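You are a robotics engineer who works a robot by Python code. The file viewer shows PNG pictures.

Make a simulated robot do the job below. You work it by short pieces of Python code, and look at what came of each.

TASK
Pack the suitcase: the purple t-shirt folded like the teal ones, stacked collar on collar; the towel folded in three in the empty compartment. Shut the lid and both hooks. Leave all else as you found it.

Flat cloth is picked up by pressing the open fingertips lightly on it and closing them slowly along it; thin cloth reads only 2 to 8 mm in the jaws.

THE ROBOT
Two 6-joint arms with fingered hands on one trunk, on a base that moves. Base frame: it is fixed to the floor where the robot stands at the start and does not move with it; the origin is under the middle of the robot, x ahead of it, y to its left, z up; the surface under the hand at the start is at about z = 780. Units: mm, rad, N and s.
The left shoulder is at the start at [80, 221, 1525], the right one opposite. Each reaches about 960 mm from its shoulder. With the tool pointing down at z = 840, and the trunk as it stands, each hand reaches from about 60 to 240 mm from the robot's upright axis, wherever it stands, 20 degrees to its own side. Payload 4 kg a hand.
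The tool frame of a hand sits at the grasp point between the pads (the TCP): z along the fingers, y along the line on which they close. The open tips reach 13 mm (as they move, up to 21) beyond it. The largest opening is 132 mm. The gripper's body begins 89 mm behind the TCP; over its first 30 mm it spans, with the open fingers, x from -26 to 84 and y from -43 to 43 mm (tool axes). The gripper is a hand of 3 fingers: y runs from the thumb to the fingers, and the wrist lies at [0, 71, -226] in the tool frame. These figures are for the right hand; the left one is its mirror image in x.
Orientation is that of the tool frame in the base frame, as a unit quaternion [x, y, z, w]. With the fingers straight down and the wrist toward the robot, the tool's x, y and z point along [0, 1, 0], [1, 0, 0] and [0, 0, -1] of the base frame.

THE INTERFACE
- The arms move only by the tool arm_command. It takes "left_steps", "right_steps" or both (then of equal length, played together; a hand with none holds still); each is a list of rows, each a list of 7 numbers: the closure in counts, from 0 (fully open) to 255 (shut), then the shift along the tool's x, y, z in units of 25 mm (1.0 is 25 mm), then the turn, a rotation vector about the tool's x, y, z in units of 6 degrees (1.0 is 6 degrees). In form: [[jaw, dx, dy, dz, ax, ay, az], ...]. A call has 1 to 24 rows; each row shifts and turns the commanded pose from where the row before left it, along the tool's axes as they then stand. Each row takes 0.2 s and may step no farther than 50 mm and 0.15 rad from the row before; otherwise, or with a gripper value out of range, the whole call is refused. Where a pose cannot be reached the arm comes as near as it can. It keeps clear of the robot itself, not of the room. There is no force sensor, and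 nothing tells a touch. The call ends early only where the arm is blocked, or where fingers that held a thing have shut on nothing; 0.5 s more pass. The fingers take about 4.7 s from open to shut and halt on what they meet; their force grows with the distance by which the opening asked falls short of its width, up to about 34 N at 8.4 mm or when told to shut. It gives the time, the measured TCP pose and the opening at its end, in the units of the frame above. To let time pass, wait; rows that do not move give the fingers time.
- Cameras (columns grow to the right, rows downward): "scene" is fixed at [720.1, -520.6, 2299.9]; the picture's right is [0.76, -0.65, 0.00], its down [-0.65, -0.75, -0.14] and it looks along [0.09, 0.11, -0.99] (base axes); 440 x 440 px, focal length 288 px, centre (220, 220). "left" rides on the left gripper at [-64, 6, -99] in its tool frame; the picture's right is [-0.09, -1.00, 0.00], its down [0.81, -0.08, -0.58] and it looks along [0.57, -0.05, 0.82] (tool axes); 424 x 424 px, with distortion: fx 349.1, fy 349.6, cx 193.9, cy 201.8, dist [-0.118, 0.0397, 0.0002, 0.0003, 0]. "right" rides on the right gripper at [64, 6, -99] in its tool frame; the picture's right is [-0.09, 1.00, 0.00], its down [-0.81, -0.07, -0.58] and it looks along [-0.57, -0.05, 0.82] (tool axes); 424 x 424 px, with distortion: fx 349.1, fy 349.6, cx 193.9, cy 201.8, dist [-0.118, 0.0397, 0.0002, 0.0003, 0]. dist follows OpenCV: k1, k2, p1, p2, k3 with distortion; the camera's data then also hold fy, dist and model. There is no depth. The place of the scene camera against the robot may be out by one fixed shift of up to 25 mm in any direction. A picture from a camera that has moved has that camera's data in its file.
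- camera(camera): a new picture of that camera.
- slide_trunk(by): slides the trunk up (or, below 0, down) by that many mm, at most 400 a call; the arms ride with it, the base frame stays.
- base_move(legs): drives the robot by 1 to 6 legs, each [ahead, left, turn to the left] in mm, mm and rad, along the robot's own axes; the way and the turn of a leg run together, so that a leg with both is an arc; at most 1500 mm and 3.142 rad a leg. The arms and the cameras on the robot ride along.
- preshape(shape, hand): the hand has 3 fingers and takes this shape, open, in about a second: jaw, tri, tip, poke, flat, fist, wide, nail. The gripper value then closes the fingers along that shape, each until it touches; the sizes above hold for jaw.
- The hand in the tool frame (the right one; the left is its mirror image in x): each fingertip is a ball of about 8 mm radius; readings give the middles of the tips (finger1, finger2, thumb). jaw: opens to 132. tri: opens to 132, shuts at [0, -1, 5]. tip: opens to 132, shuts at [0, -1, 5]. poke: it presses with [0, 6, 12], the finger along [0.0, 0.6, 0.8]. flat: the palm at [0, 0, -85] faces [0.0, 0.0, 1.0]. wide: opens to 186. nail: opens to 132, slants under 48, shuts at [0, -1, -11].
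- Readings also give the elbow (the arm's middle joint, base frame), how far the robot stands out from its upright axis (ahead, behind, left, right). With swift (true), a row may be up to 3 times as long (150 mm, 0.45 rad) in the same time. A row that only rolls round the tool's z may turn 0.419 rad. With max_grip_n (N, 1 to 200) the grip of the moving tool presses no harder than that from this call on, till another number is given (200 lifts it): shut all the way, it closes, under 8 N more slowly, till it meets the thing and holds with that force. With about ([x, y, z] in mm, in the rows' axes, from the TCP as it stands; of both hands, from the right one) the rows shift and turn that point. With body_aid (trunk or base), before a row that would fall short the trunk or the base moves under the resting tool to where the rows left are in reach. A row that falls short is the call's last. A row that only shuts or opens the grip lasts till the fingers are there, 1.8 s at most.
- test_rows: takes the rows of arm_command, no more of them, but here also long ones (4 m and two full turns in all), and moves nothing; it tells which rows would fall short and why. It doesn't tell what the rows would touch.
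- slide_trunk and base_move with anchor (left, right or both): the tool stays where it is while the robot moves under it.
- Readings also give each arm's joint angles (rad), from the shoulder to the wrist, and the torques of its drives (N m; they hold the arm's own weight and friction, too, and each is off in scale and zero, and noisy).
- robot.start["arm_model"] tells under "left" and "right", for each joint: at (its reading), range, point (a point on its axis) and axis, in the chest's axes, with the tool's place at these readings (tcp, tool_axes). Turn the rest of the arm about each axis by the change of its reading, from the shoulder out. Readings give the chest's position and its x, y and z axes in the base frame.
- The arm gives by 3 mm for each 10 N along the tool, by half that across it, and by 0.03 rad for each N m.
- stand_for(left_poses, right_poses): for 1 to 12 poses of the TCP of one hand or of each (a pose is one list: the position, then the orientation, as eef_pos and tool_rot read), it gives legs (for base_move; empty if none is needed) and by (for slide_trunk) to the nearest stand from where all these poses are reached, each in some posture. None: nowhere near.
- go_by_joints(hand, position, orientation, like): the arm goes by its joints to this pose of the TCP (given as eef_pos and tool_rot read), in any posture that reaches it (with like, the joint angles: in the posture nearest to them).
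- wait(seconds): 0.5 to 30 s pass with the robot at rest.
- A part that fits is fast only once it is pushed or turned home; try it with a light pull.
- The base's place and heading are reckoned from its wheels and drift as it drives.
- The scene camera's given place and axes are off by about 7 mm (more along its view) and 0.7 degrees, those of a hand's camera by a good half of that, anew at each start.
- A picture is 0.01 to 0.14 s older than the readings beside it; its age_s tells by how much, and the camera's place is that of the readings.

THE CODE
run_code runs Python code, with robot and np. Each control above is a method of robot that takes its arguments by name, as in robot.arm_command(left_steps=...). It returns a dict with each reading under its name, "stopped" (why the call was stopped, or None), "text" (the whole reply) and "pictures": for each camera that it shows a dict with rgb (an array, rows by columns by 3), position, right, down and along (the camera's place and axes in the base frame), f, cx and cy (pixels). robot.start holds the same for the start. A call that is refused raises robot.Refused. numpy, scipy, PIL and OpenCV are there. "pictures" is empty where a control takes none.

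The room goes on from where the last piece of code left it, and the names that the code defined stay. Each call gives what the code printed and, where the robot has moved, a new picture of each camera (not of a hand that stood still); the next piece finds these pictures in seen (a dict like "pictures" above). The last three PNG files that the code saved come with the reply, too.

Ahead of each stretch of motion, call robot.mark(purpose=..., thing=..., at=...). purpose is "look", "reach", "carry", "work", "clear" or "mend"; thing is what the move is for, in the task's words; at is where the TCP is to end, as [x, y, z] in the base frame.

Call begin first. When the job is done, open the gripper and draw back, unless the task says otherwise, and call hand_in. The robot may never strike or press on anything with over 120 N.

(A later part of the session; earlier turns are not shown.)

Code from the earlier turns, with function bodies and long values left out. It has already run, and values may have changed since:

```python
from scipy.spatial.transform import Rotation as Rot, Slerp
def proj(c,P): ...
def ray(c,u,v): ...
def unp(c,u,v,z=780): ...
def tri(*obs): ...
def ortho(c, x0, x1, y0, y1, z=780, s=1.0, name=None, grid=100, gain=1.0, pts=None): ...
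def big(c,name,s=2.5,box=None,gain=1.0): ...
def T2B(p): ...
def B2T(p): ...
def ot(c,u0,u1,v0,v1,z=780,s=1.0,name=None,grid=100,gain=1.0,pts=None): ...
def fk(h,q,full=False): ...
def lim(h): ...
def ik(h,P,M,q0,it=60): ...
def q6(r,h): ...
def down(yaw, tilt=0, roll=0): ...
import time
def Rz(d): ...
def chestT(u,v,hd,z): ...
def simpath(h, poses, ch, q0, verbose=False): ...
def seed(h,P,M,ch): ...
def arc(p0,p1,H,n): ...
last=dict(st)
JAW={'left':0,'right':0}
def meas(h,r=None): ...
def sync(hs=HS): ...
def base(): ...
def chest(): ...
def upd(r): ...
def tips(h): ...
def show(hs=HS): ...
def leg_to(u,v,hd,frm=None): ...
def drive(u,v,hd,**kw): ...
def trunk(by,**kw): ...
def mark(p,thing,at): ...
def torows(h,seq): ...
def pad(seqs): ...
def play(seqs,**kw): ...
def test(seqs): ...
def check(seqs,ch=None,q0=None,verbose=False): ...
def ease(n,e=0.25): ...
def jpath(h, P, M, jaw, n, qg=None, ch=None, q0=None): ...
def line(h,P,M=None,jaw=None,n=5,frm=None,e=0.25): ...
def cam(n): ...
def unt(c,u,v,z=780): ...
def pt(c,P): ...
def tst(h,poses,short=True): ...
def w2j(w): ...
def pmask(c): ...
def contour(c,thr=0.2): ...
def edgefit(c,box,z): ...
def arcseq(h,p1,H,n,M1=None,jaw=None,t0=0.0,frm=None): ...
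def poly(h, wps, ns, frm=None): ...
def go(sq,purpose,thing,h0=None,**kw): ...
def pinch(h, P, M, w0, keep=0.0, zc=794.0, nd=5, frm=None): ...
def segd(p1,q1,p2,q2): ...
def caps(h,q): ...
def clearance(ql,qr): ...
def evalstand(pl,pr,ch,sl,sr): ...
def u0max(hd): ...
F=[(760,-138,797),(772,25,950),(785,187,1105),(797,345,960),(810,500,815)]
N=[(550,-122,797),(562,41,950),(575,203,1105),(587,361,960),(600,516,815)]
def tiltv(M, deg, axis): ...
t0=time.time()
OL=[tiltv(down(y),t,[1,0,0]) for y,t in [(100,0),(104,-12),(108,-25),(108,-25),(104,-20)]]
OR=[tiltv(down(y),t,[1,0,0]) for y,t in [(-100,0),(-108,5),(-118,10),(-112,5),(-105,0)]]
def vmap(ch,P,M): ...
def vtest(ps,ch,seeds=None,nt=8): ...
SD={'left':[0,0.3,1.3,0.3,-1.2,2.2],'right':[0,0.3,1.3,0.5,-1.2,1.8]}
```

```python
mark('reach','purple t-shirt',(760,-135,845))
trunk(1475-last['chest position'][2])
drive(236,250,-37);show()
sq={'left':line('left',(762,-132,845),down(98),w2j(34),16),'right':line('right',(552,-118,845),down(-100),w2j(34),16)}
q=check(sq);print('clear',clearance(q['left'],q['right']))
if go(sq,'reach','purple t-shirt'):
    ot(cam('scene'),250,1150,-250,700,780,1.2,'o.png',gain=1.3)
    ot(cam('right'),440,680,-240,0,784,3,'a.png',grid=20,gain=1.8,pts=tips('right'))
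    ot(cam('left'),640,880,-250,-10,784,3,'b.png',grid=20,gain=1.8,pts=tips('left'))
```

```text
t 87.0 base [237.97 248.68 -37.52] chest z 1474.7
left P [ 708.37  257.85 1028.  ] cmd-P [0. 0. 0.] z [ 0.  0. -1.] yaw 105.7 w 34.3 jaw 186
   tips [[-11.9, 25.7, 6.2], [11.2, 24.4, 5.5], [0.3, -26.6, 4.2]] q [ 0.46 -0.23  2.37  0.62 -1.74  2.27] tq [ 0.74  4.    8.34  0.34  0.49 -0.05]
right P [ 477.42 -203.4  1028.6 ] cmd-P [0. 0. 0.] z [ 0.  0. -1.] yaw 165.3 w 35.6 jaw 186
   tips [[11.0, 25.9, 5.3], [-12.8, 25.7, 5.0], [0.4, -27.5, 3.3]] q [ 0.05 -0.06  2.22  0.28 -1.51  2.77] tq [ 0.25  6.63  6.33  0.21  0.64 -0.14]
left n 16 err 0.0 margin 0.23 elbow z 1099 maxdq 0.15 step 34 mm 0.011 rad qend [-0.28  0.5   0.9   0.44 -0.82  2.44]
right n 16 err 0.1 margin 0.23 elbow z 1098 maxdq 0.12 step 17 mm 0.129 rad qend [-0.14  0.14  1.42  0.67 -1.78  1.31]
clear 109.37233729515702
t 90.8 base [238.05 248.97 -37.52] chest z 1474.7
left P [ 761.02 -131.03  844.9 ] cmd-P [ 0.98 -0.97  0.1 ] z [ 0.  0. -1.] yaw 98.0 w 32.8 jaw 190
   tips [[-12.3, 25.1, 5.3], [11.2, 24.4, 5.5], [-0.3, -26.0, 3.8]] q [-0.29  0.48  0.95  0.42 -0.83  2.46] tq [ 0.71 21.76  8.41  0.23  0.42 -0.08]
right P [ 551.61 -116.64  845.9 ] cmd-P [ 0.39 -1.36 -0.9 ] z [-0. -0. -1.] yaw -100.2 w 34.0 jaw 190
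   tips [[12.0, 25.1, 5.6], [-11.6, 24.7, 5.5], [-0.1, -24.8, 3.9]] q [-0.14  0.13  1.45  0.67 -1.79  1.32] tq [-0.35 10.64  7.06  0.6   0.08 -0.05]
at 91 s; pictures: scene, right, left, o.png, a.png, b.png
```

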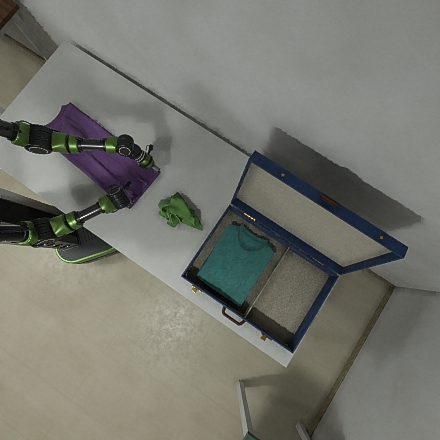

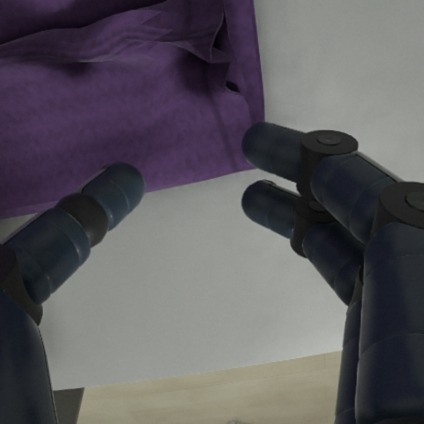

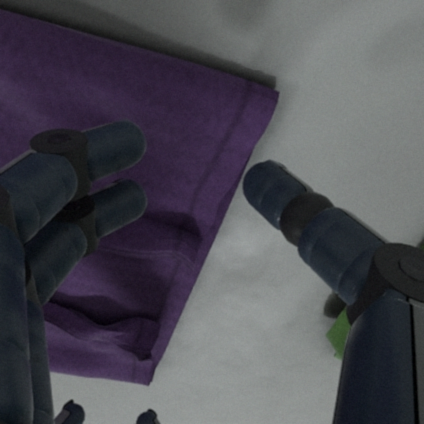

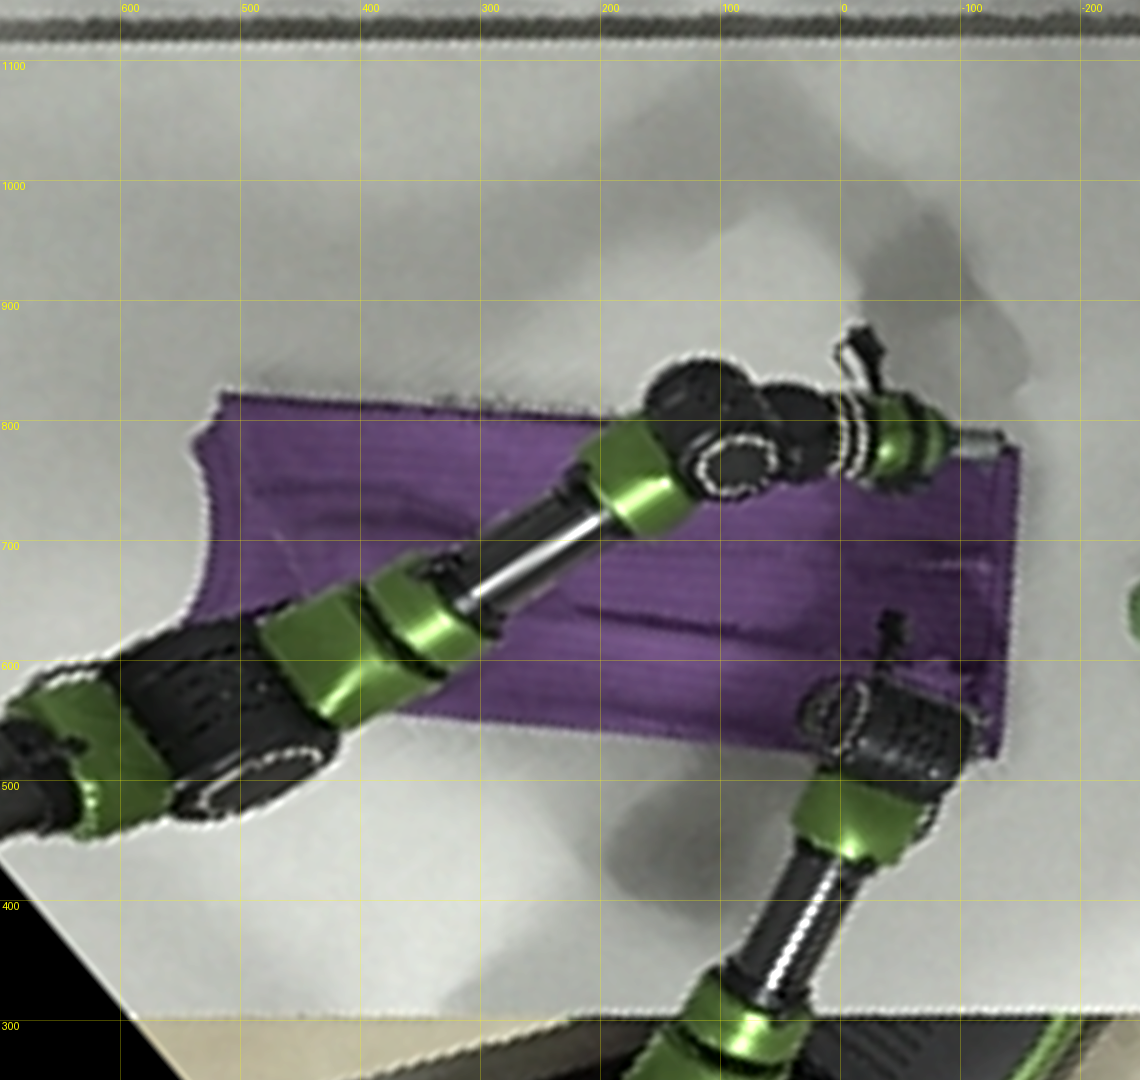

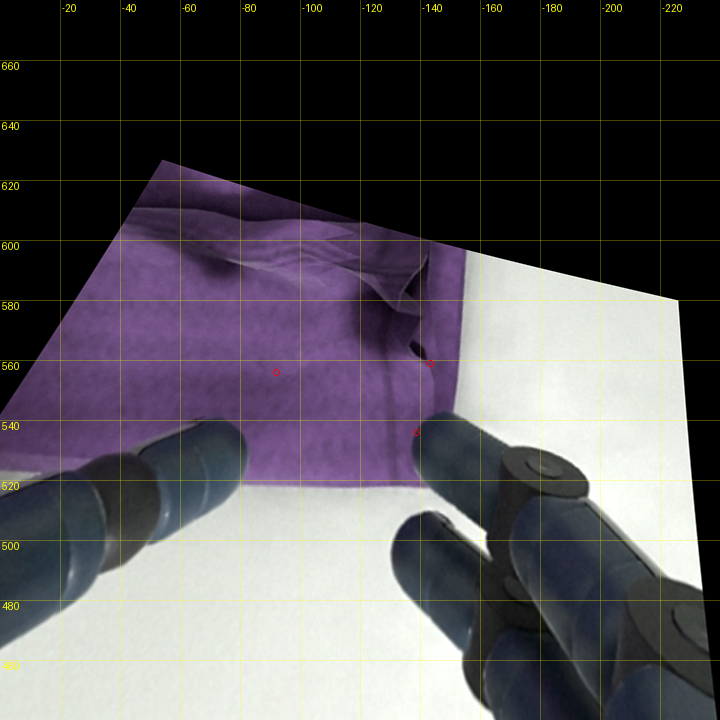

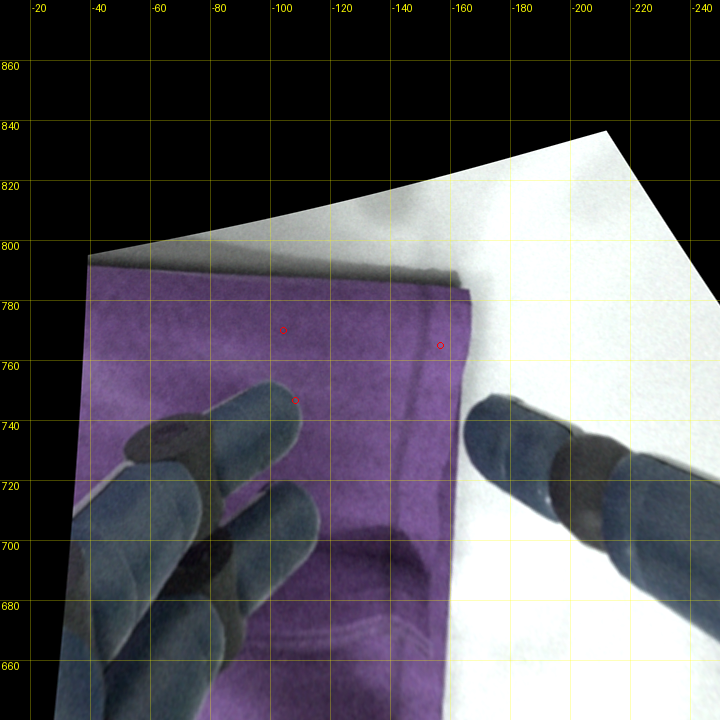

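```python
a=pinch('left',(762,-133),down(94),35,keep=-1,nd=4,zc=795);b=pinch('right',(542,-117),down(-96),35,keep=1,nd=4,zc=795)
a+=line('left',a[-1][0]+[2,28,32],n=3,frm=a[-1]);b+=line('right',b[-1][0]+[2,28,32],n=3,frm=b[-1])
sq={'left':a,'right':b};check(sq)
if go(sq,'reach','purple t-shirt'):
    ot(cam('scene'),250,1150,-250,700,780,1.2,'o.png',gain=1.3)
    big(cam('right'),'a.png',2,gain=2);big(cam('left'),'b.png',2,gain=2)
```

```text
left n 17 err 0.1 margin 0.51 elbow z 1145 maxdq 0.13 step 17 mm 0.022 rad qend [-0.23  0.4   1.01  0.51 -0.88  2.29]
right n 17 err 0.2 margin 0.24 elbow z 1105 maxdq 0.06 step 17 mm 0.022 rad qend [-0.23  0.09  1.44  0.67 -1.74  1.3 ]
t 94.7 base [238.05 248.97 -37.52] chest z 1474.7
left P [762.38 -87.71 827.1 ] cmd-P [ 0.52 -1.58 -0.1 ] z [ 0.  0. -1.] yaw 94.0 w 16.4 jaw 255
   tips [[-11.8, 10.4, 3.2], [12.4, 10.1, 3.1], [0.4, -8.0, -1.0]] q [-0.23  0.39  1.04  0.5  -0.89  2.31] tq [ 1.01 19.49  8.9   0.19  0.34 -0.07]
right P [545.65 -72.81 827.6 ] cmd-P [-0.   -0.53 -0.6 ] z [-0.   -0.01 -1.  ] yaw -96.1 w 9.7 jaw 255
   tips [[11.7, 7.5, 2.3], [-12.2, 4.9, 1.5], [0.4, -2.9, -2.5]] q [-0.23  0.08  1.46  0.66 -1.74  1.31] tq [-0.37 10.2   6.71  0.51 -0.05 -0.2 ]
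at 95 s; pictures: scene, right, left, o.png, a.png, b.png
```

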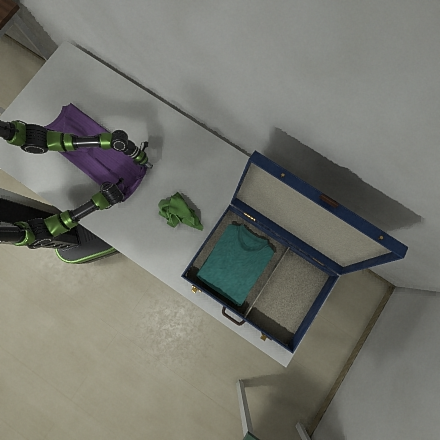

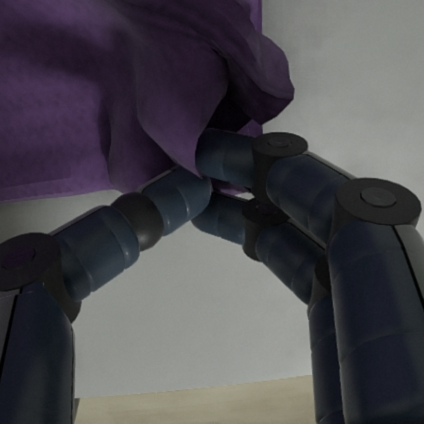

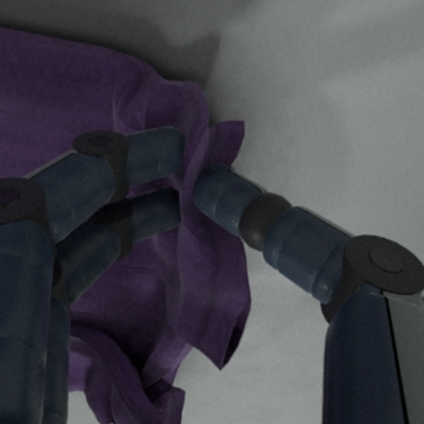

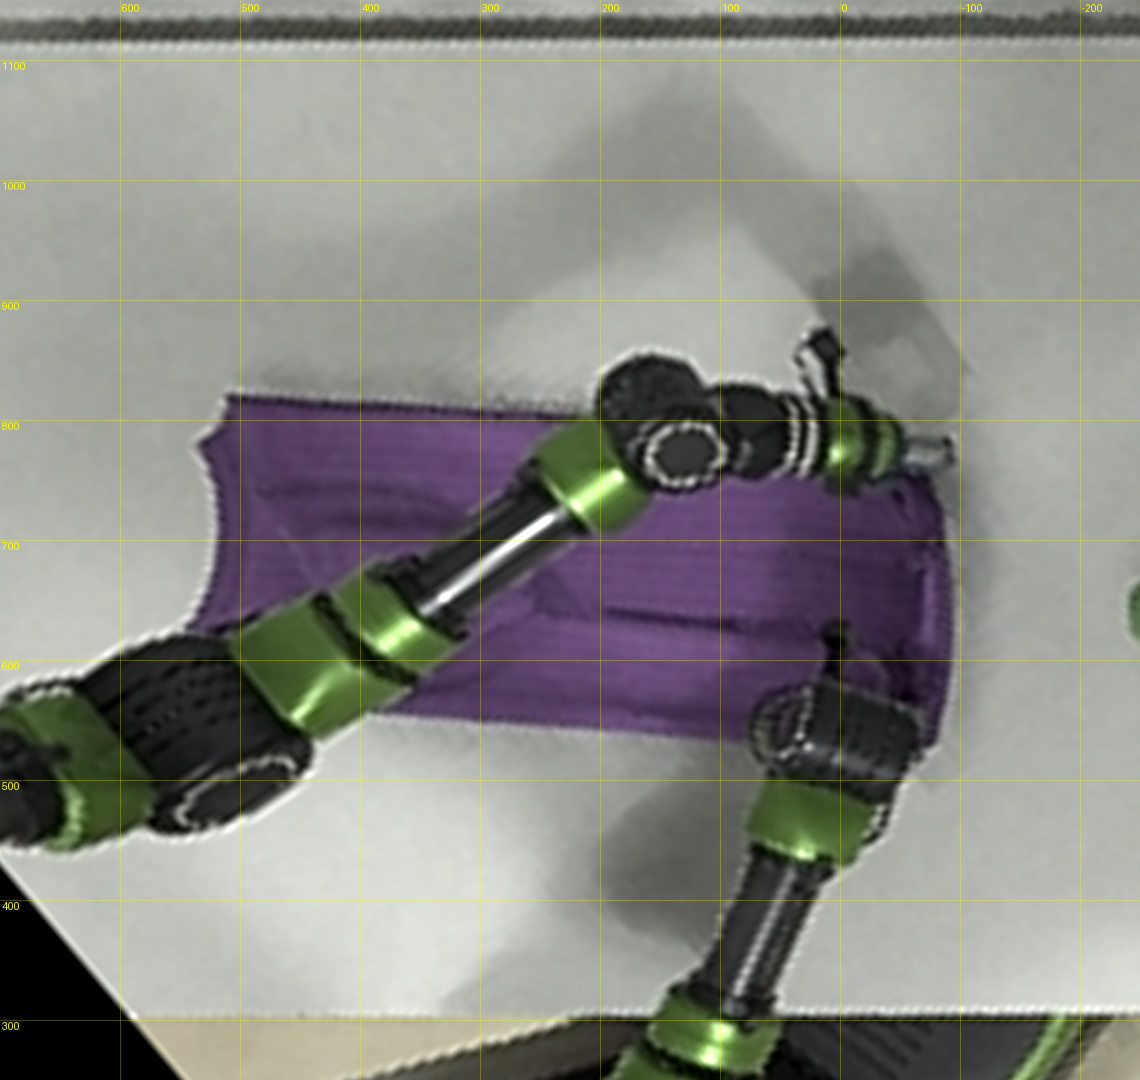

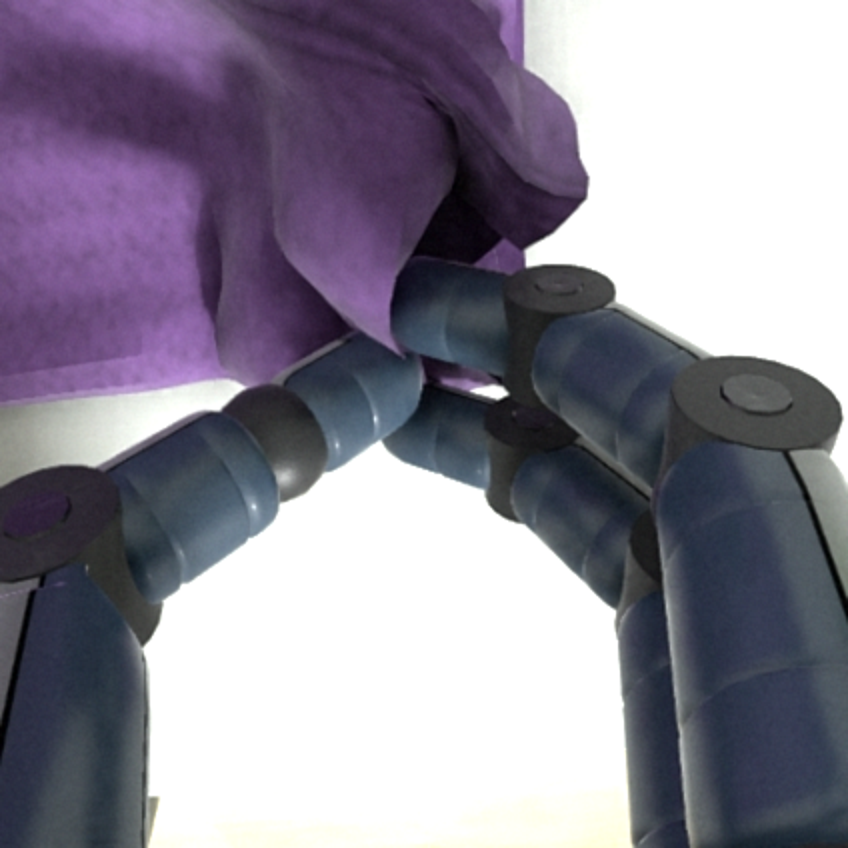

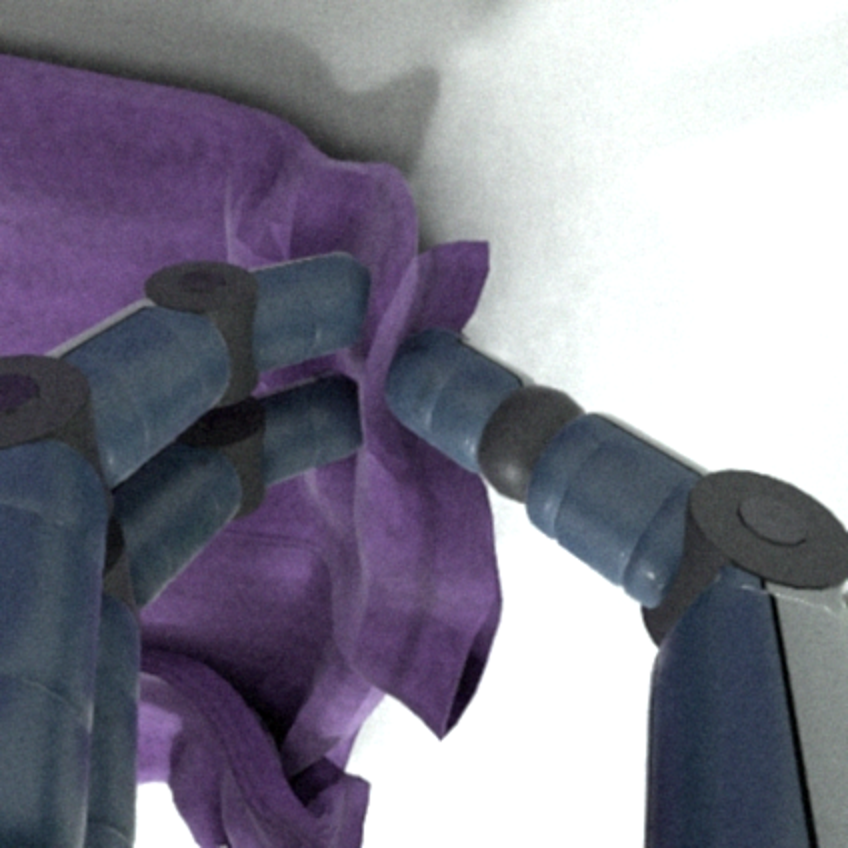

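```python
sq={'left':line('left',(771,0,912),tiltv(down(100),-8,[1,0,0]),None,7),'right':line('right',(549,15,912),tiltv(down(-104),4,[1,0,0]),None,7)}
check(sq)
if go(sq,'work','purple t-shirt'):
    ot(cam('scene'),250,1150,-250,700,780,1.2,'o.png',gain=1.3)
    big(cam('right'),'a.png',2,gain=2);big(cam('left'),'b.png',2,gain=2)
```

```text
left n 7 err 0.1 margin 0.64 elbow z 1108 maxdq 0.11 step 22 mm 0.031 rad qend [-0.05  0.13  1.6   0.58 -1.11  2.36]
right n 7 err 0.1 margin 0.26 elbow z 1100 maxdq 0.08 step 22 mm 0.028 rad qend [-0.4   0.    1.77  0.78 -1.73  1.72]
t 97.1 base [238.05 248.97 -37.52] chest z 1474.7
left P [770.9    2.05 912.1 ] cmd-P [ 0.1  -2.05 -0.1 ] z [-0.   -0.14 -0.99] yaw 100.1 w 14.9 jaw 255
   tips [[-11.7, 10.9, 3.5], [12.4, 10.1, 3.1], [0.4, -8.0, -1.0]] q [-0.05  0.12  1.62  0.58 -1.12  2.36] tq [ 1.03 14.02  9.03  0.25  0.44 -0.07]
right P [548.5   15.88 912.7 ] cmd-P [ 0.5  -0.88 -0.7 ] z [-0.    0.07 -1.  ] yaw -103.8 w 9.6 jaw 255
   tips [[11.7, 7.5, 2.3], [-12.2, 4.9, 1.5], [0.4, -2.9, -2.5]] q [-0.41 -0.01  1.79  0.78 -1.74  1.73] tq [-0.35  7.7   8.02  0.67  0.18 -0.11]
at 97 s; pictures: scene, right, left, o.png, a.png, b.png
```

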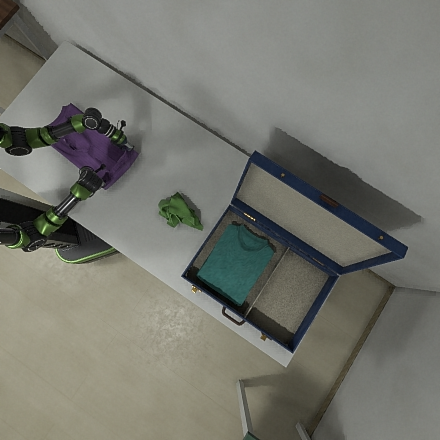

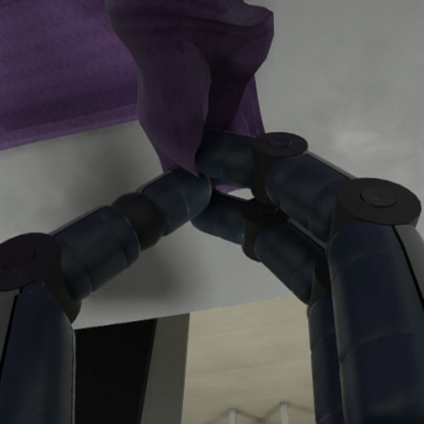

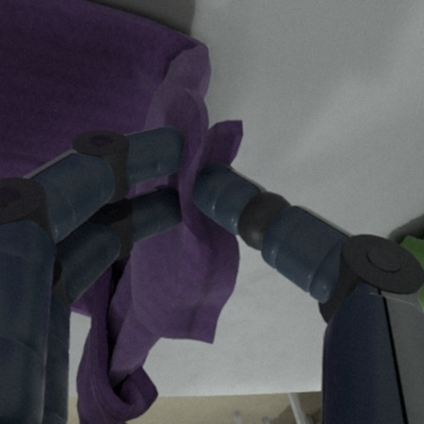

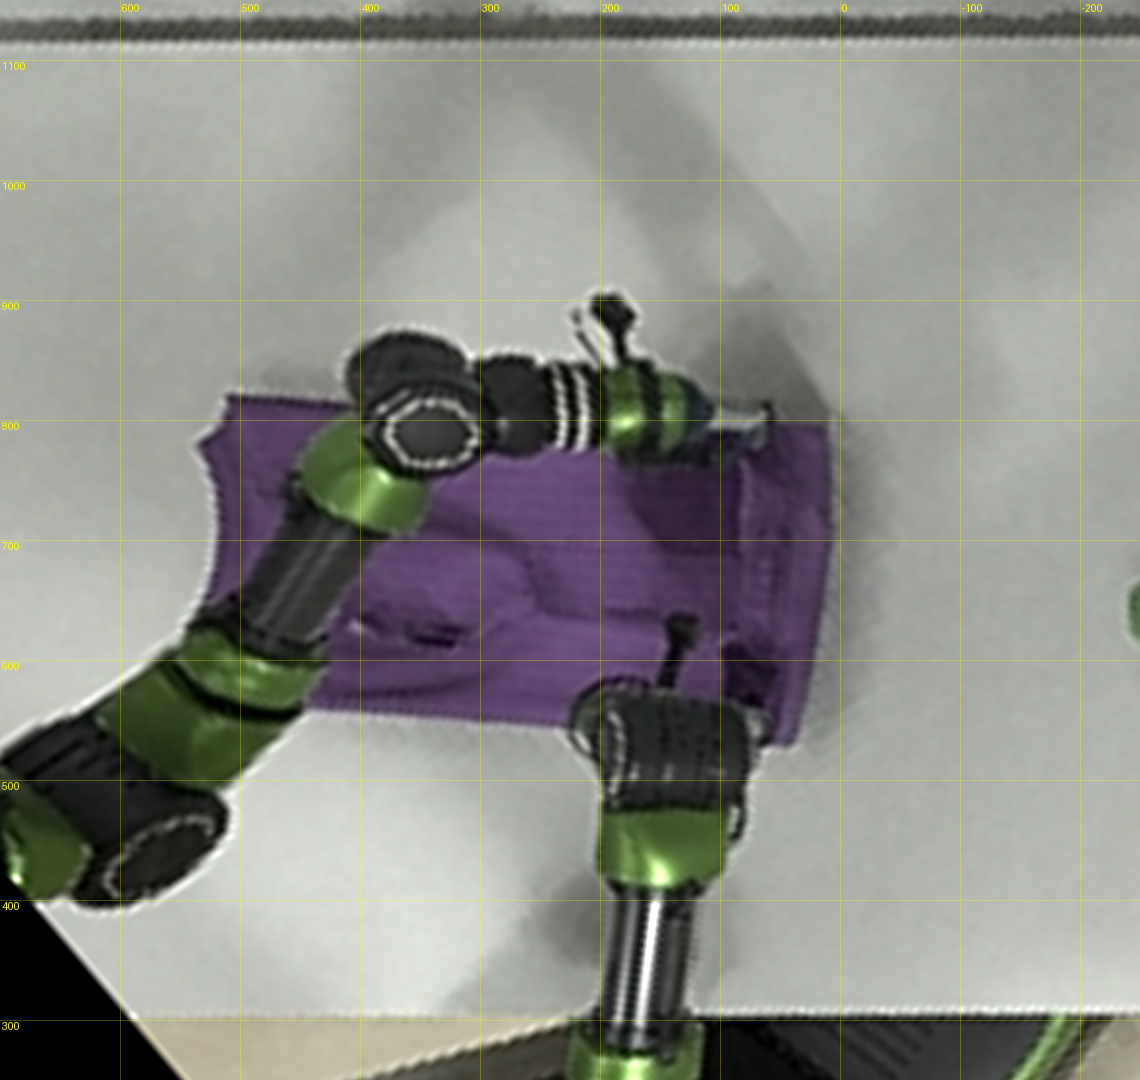

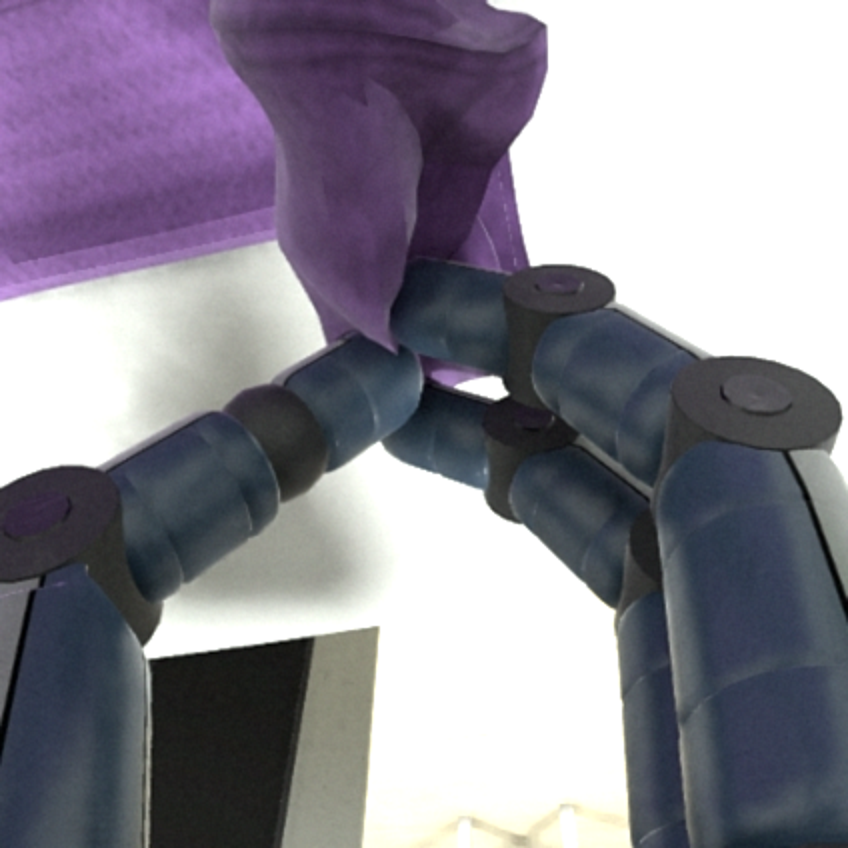

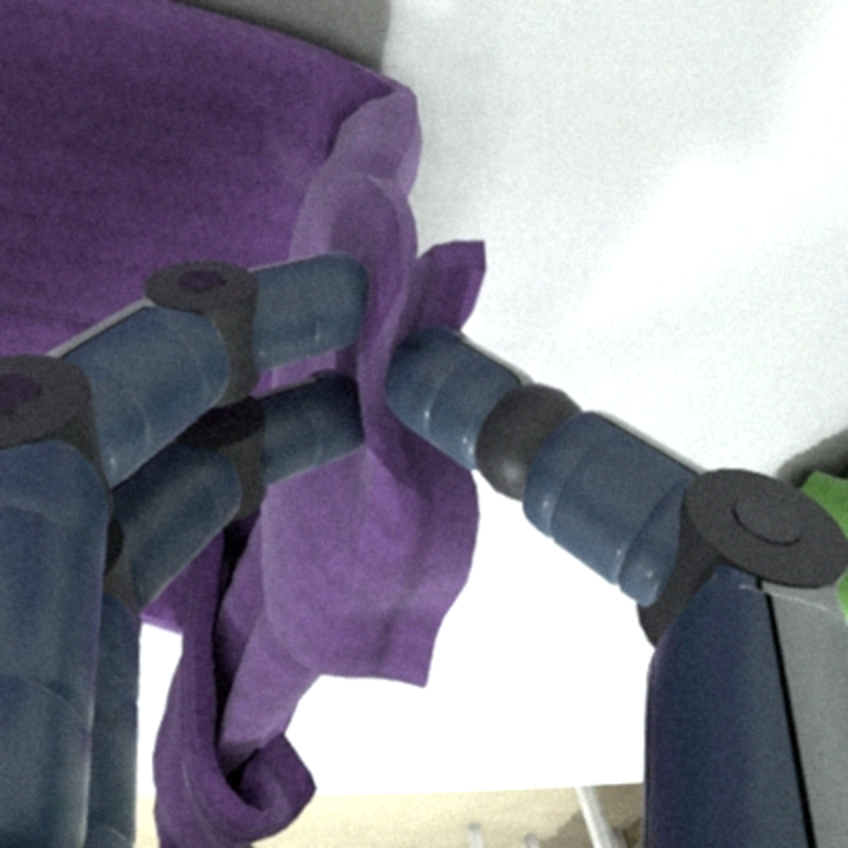

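```python
F2=[(789,165,1058),(800,300,930),(810,430,812)];N2=[(557,181,1060),(568,316,932),(578,447,812)]
for st_ in [(238,249,-37.5,1475),(238,249,-37.5,1540),(238,400,-37.5,1475),(238,450,-37.5,1475),(238,450,-37.5,1520),(250,400,-28,1475),(255,350,-22,1475),(260,330,-15,1475)]:
    c=chestT(*st_)
    best=None
    for tl_ in [-10,-20,-30]:
        for yl in [100,110]:
            for yr,tr in [(-104,4),(-115,4),(-104,15),(-92,15)]:
                r=evalstand([(p,tiltv(down(yl),tl_,[1,0,0])) for p in F2],[(p,tiltv(down(yr),tr,[1,0,0])) for p in N2],c,q6(last,'left'),q6(last,'right'))
                if r:
                    sc=min(r['m']*300,r['c'])
                    if best is None or sc>best[0]: best=(sc,tl_,yl,yr,tr,{k:round(float(v),2) for k,v in r.items()})
    print(st_,best)
```

```text
(238, 249, -37.5, 1475) (np.float64(34.9941340134076), -30, 100, -92, 15, {'m': 0.17, 'ez': 1099.64, 'c': 34.99, 'q1': -0.04, 'q2': 0.83, 'q0r': -1.28, 'q0l': 0.54})
(238, 249, -37.5, 1540) None
(238, 400, -37.5, 1475) (np.float64(31.96949267308473), -10, 100, -115, 4, {'m': 0.11, 'ez': 1100.16, 'c': 52.13, 'q1': -0.02, 'q2': 1.3, 'q0r': -1.11, 'q0l': 0.02})
(238, 450, -37.5, 1475) (np.float64(11.274400294936381), -10, 100, -115, 4, {'m': 0.04, 'ez': 1099.9, 'c': 83.01, 'q1': -0.01, 'q2': 1.37, 'q0r': -1.0, 'q0l': -0.07})
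(238, 450, -37.5, 1520) (np.float64(38.167882628132155), -10, 100, -115, 4, {'m': 0.13, 'ez': 1144.54, 'c': 91.62, 'q1': -0.02, 'q2': 1.18, 'q0r': -1.0, 'q0l': -0.07})
(250, 400, -28, 1475) (np.float64(26.674757780166836), -10, 100, -115, 4, {'m': 0.09, 'ez': 1098.2, 'c': 71.95, 'q1': -0.12, 'q2': 1.43, 'q0r': -1.03, 'q0l': -0.18})
(255, 350, -22, 1475) (np.float64(52.06117859932486), -20, 100, -115, 4, {'m': 0.17, 'ez': 1098.19, 'c': 63.15, 'q1': -0.15, 'q2': 1.3, 'q0r': -1.07, 'q0l': -0.15})
(260, 330, -15, 1475) (np.float64(41.52623552545101), -10, 100, -104, 15, {'m': 0.14, 'ez': 1099.55, 'c': 90.23, 'q1': -0.24, 'q2': 1.33, 'q0r': -0.94, 'q0l': -0.31})
at 97 s; pictures: none, as the robot has not moved
```

```python
ML=[tiltv(down(100),t,[1,0,0]) for t in (-22,-30,-30)];MR=[tiltv(down(y),t,[1,0,0]) for y,t in ((-104,12),(-95,15),(-92,15))]
ns=[9,6,6]
sq={'left':poly('left',[(p,m,None) for p,m in zip(F2,ML)],ns),'right':poly('right',[(p,m,None) for p,m in zip(N2,MR)],ns)}
check(sq)
ol=simpath('left',[(p,m) for p,m,j in sq['left']],chest(),q6(last,'left'));orr=simpath('right',[(p,m) for p,m,j in sq['right']],chest(),q6(last,'right'))
print([round(clearance(a[4],b[4])) for a,b in zip(ol,orr)])
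test(sq)
```

```text
left n 21 err 0.1 margin 0.17 elbow z 1099 maxdq 0.16 step 37 mm 0.032 rad qend [ 1.2   0.23  1.01  1.08 -1.83  1.19]
right n 21 err 0.2 margin 0.27 elbow z 1100 maxdq 0.19 step 37 mm 0.033 rad qend [-1.27  0.44  0.82  1.03 -0.87  1.69]
[122, 124, 121, 118, 112, 106, 101, 95, 90, 85, 74, 62, 49, 39, 35, 32, 31, 35, 31, 31, 36]
every row is in reach
left fingertips at the last pose, as now bent (base frame): [[678.0, 638.0, 803.0], [656.0, 627.0, 806.0], [673.0, 620.0, 817.0]]
right fingertips at the last pose, as now bent (base frame): [[456.0, 578.0, 806.0], [432.0, 575.0, 808.0], [442.0, 584.0, 814.0]]
at 97 s; pictures: scene
```

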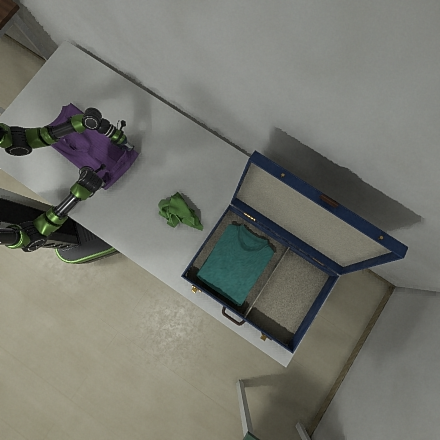

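```python
if go({h:s[:15] for h,s in sq.items()},'work','purple t-shirt'):
    ot(cam('scene'),250,1150,-250,700,780,1.2,'o.png',gain=1.3)
    big(cam('right'),'a.png',2,gain=2);big(cam('left'),'b.png',2,gain=2)
```

```text
t 101.8 base [238.05 248.97 -37.52] chest z 1474.7
left P [799.53 301.33 930.  ] cmd-P [ 0.47 -1.33  0.  ] z [-0.   -0.5  -0.86] yaw 101.4 w 14.2 jaw 255
   tips [[-12.4, 9.3, 3.1], [12.2, 8.9, 3.0], [-0.3, -7.9, -0.2]] q [ 0.92 -0.04  1.7   1.23 -1.75  1.69] tq [ 0.39 10.49  8.33  0.77  0.31 -0.12]
right P [568.09 316.97 932.3 ] cmd-P [-0.09 -0.97 -0.3 ] z [-0.    0.26 -0.97] yaw -95.3 w 9.6 jaw 255
   tips [[11.7, 7.5, 2.3], [-12.2, 4.9, 1.5], [0.4, -2.9, -2.5]] q [-1.04  0.13  1.62  0.86 -1.31  2.03] tq [-0.86 10.15  8.33  0.82  0.26 -0.15]
at 102 s; pictures: scene, right, left, o.png, a.png, b.png
```

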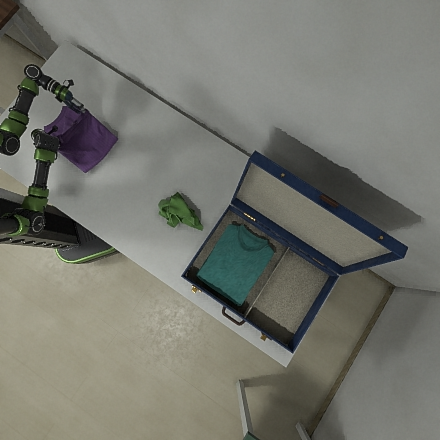

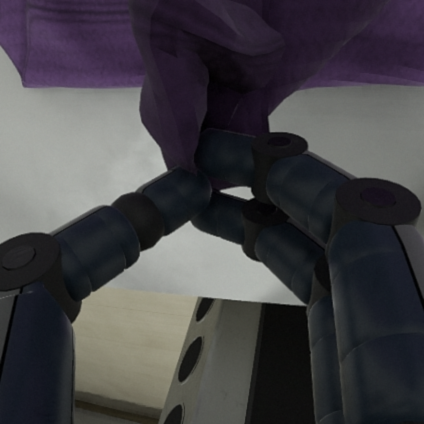

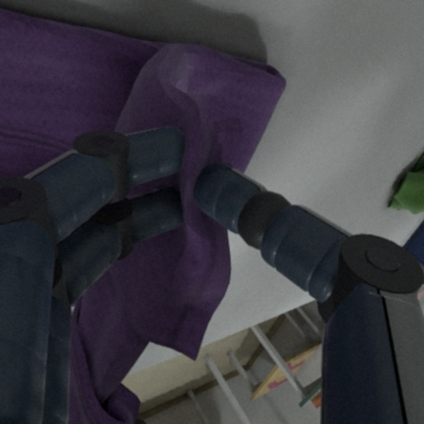

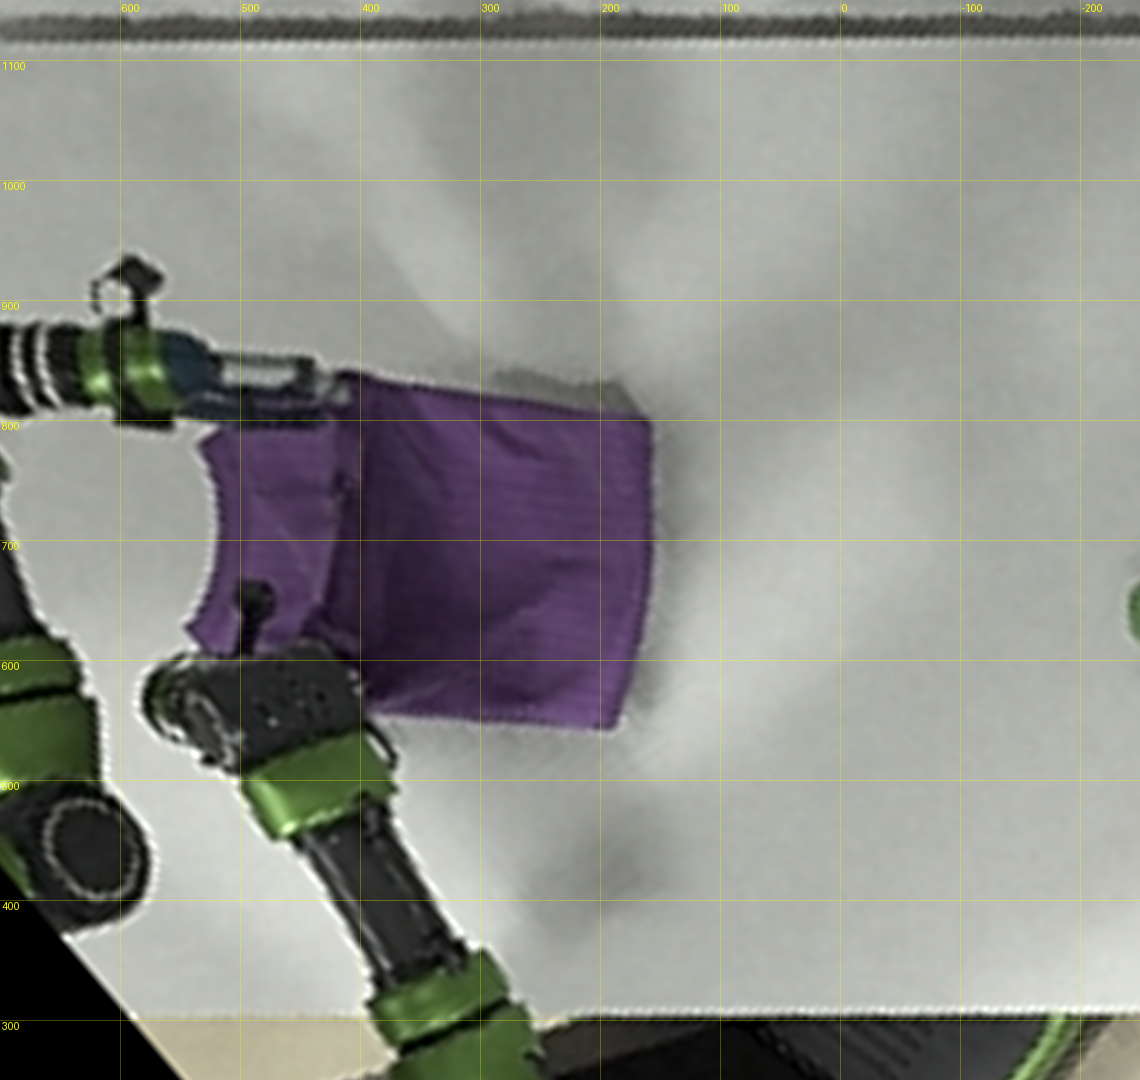

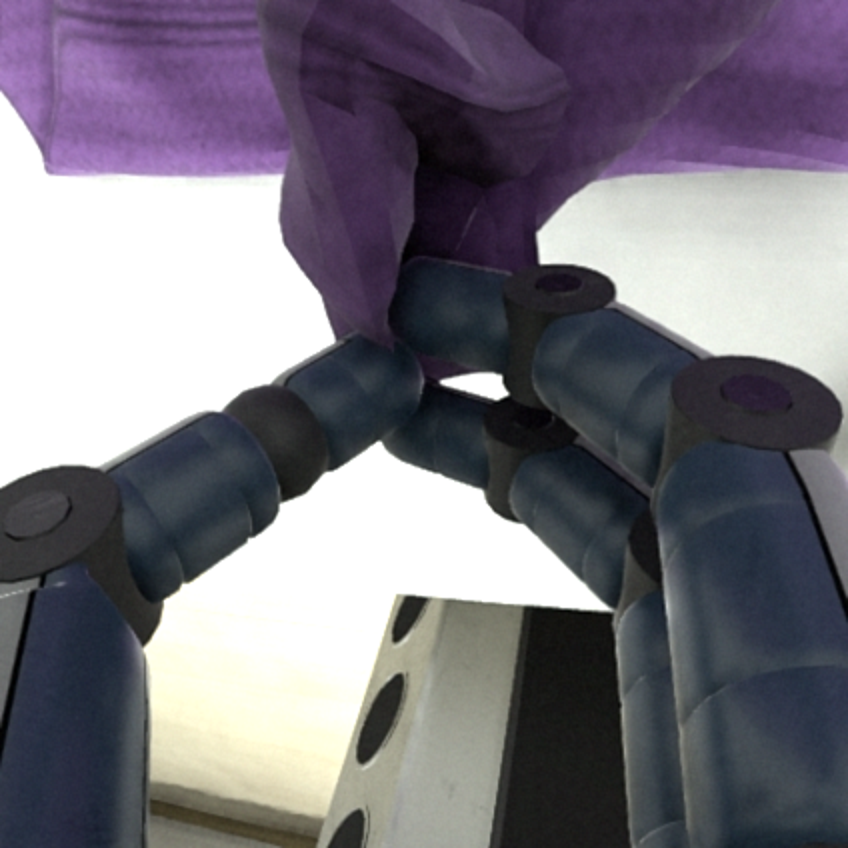

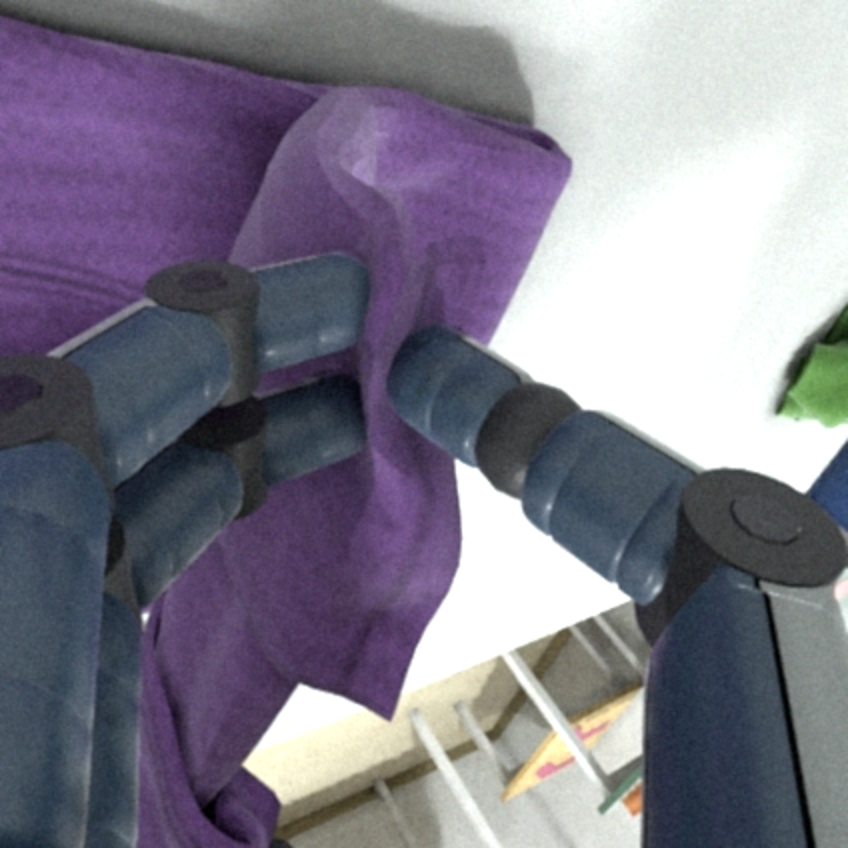

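```python
ns=[4,8]
sq={'left':poly('left',[((803,350,937),tiltv(down(100),-30,[1,0,0]),None),((811,472,815),tiltv(down(100),-30,[1,0,0]),None)],ns),
    'right':poly('right',[((570,348,934),tiltv(down(-92),17,[1,0,0]),None),((579,472,812),tiltv(down(-90),18,[1,0,0]),None)],ns)}
check(sq)
def clr(sq):
    sq,n=pad(sq)
    ol=simpath('left',[(p,m) for p,m,j in sq['left']],chest(),q6(last,'left'));orr=simpath('right',[(p,m) for p,m,j in sq['right']],chest(),q6(last,'right'))
    c=[round(clearance(a[4],b[4])) for a,b in zip(ol,orr)];print('arm clearance',min(c));return c
clr(sq)
if go(sq,'work','purple t-shirt'):
    ot(cam('scene'),250,1150,-250,700,780,1.2,'o.png',gain=1.3)
    big(cam('right'),'a.png',2,gain=2);big(cam('left'),'b.png',2,gain=2)
```

```text
left n 12 err 0.2 margin 0.10 elbow z 1099 maxdq 0.13 step 25 mm 0.000 rad qend [ 1.28  0.31  0.91  1.04 -1.88  1.13]
right n 12 err 0.1 margin 0.58 elbow z 1110 maxdq 0.17 step 26 mm 0.019 rad qend [-1.29  0.51  0.68  1.15 -0.84  1.55]
arm clearance 26
t 104.7 base [238.05 248.97 -37.52] chest z 1474.7
left P [810.33 472.99 814.5 ] cmd-P [ 0.67 -0.99  0.5 ] z [-0.   -0.5  -0.86] yaw 101.3 w 14.2 jaw 255
   tips [[-12.4, 9.3, 3.1], [12.2, 8.9, 3.0], [-0.3, -7.9, -0.2]] q [ 1.28  0.29  0.93  1.04 -1.9   1.13] tq [ 0.3  15.52  7.84  0.56 -0.24 -0.08]
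right P [579.3  472.77 811.6 ] cmd-P [-0.3  -0.77  0.4 ] z [-0.    0.31 -0.95] yaw -90.0 w 9.5 jaw 255
   tips [[11.7, 7.5, 2.3], [-12.2, 4.9, 1.5], [0.4, -2.9, -2.5]] q [-1.29  0.49  0.71  1.13 -0.84  1.57] tq [-1.1  15.7   5.93  0.67  0.12 -0.05]
at 107 s; pictures: scene, right, left, o.png, a.png, b.png
```

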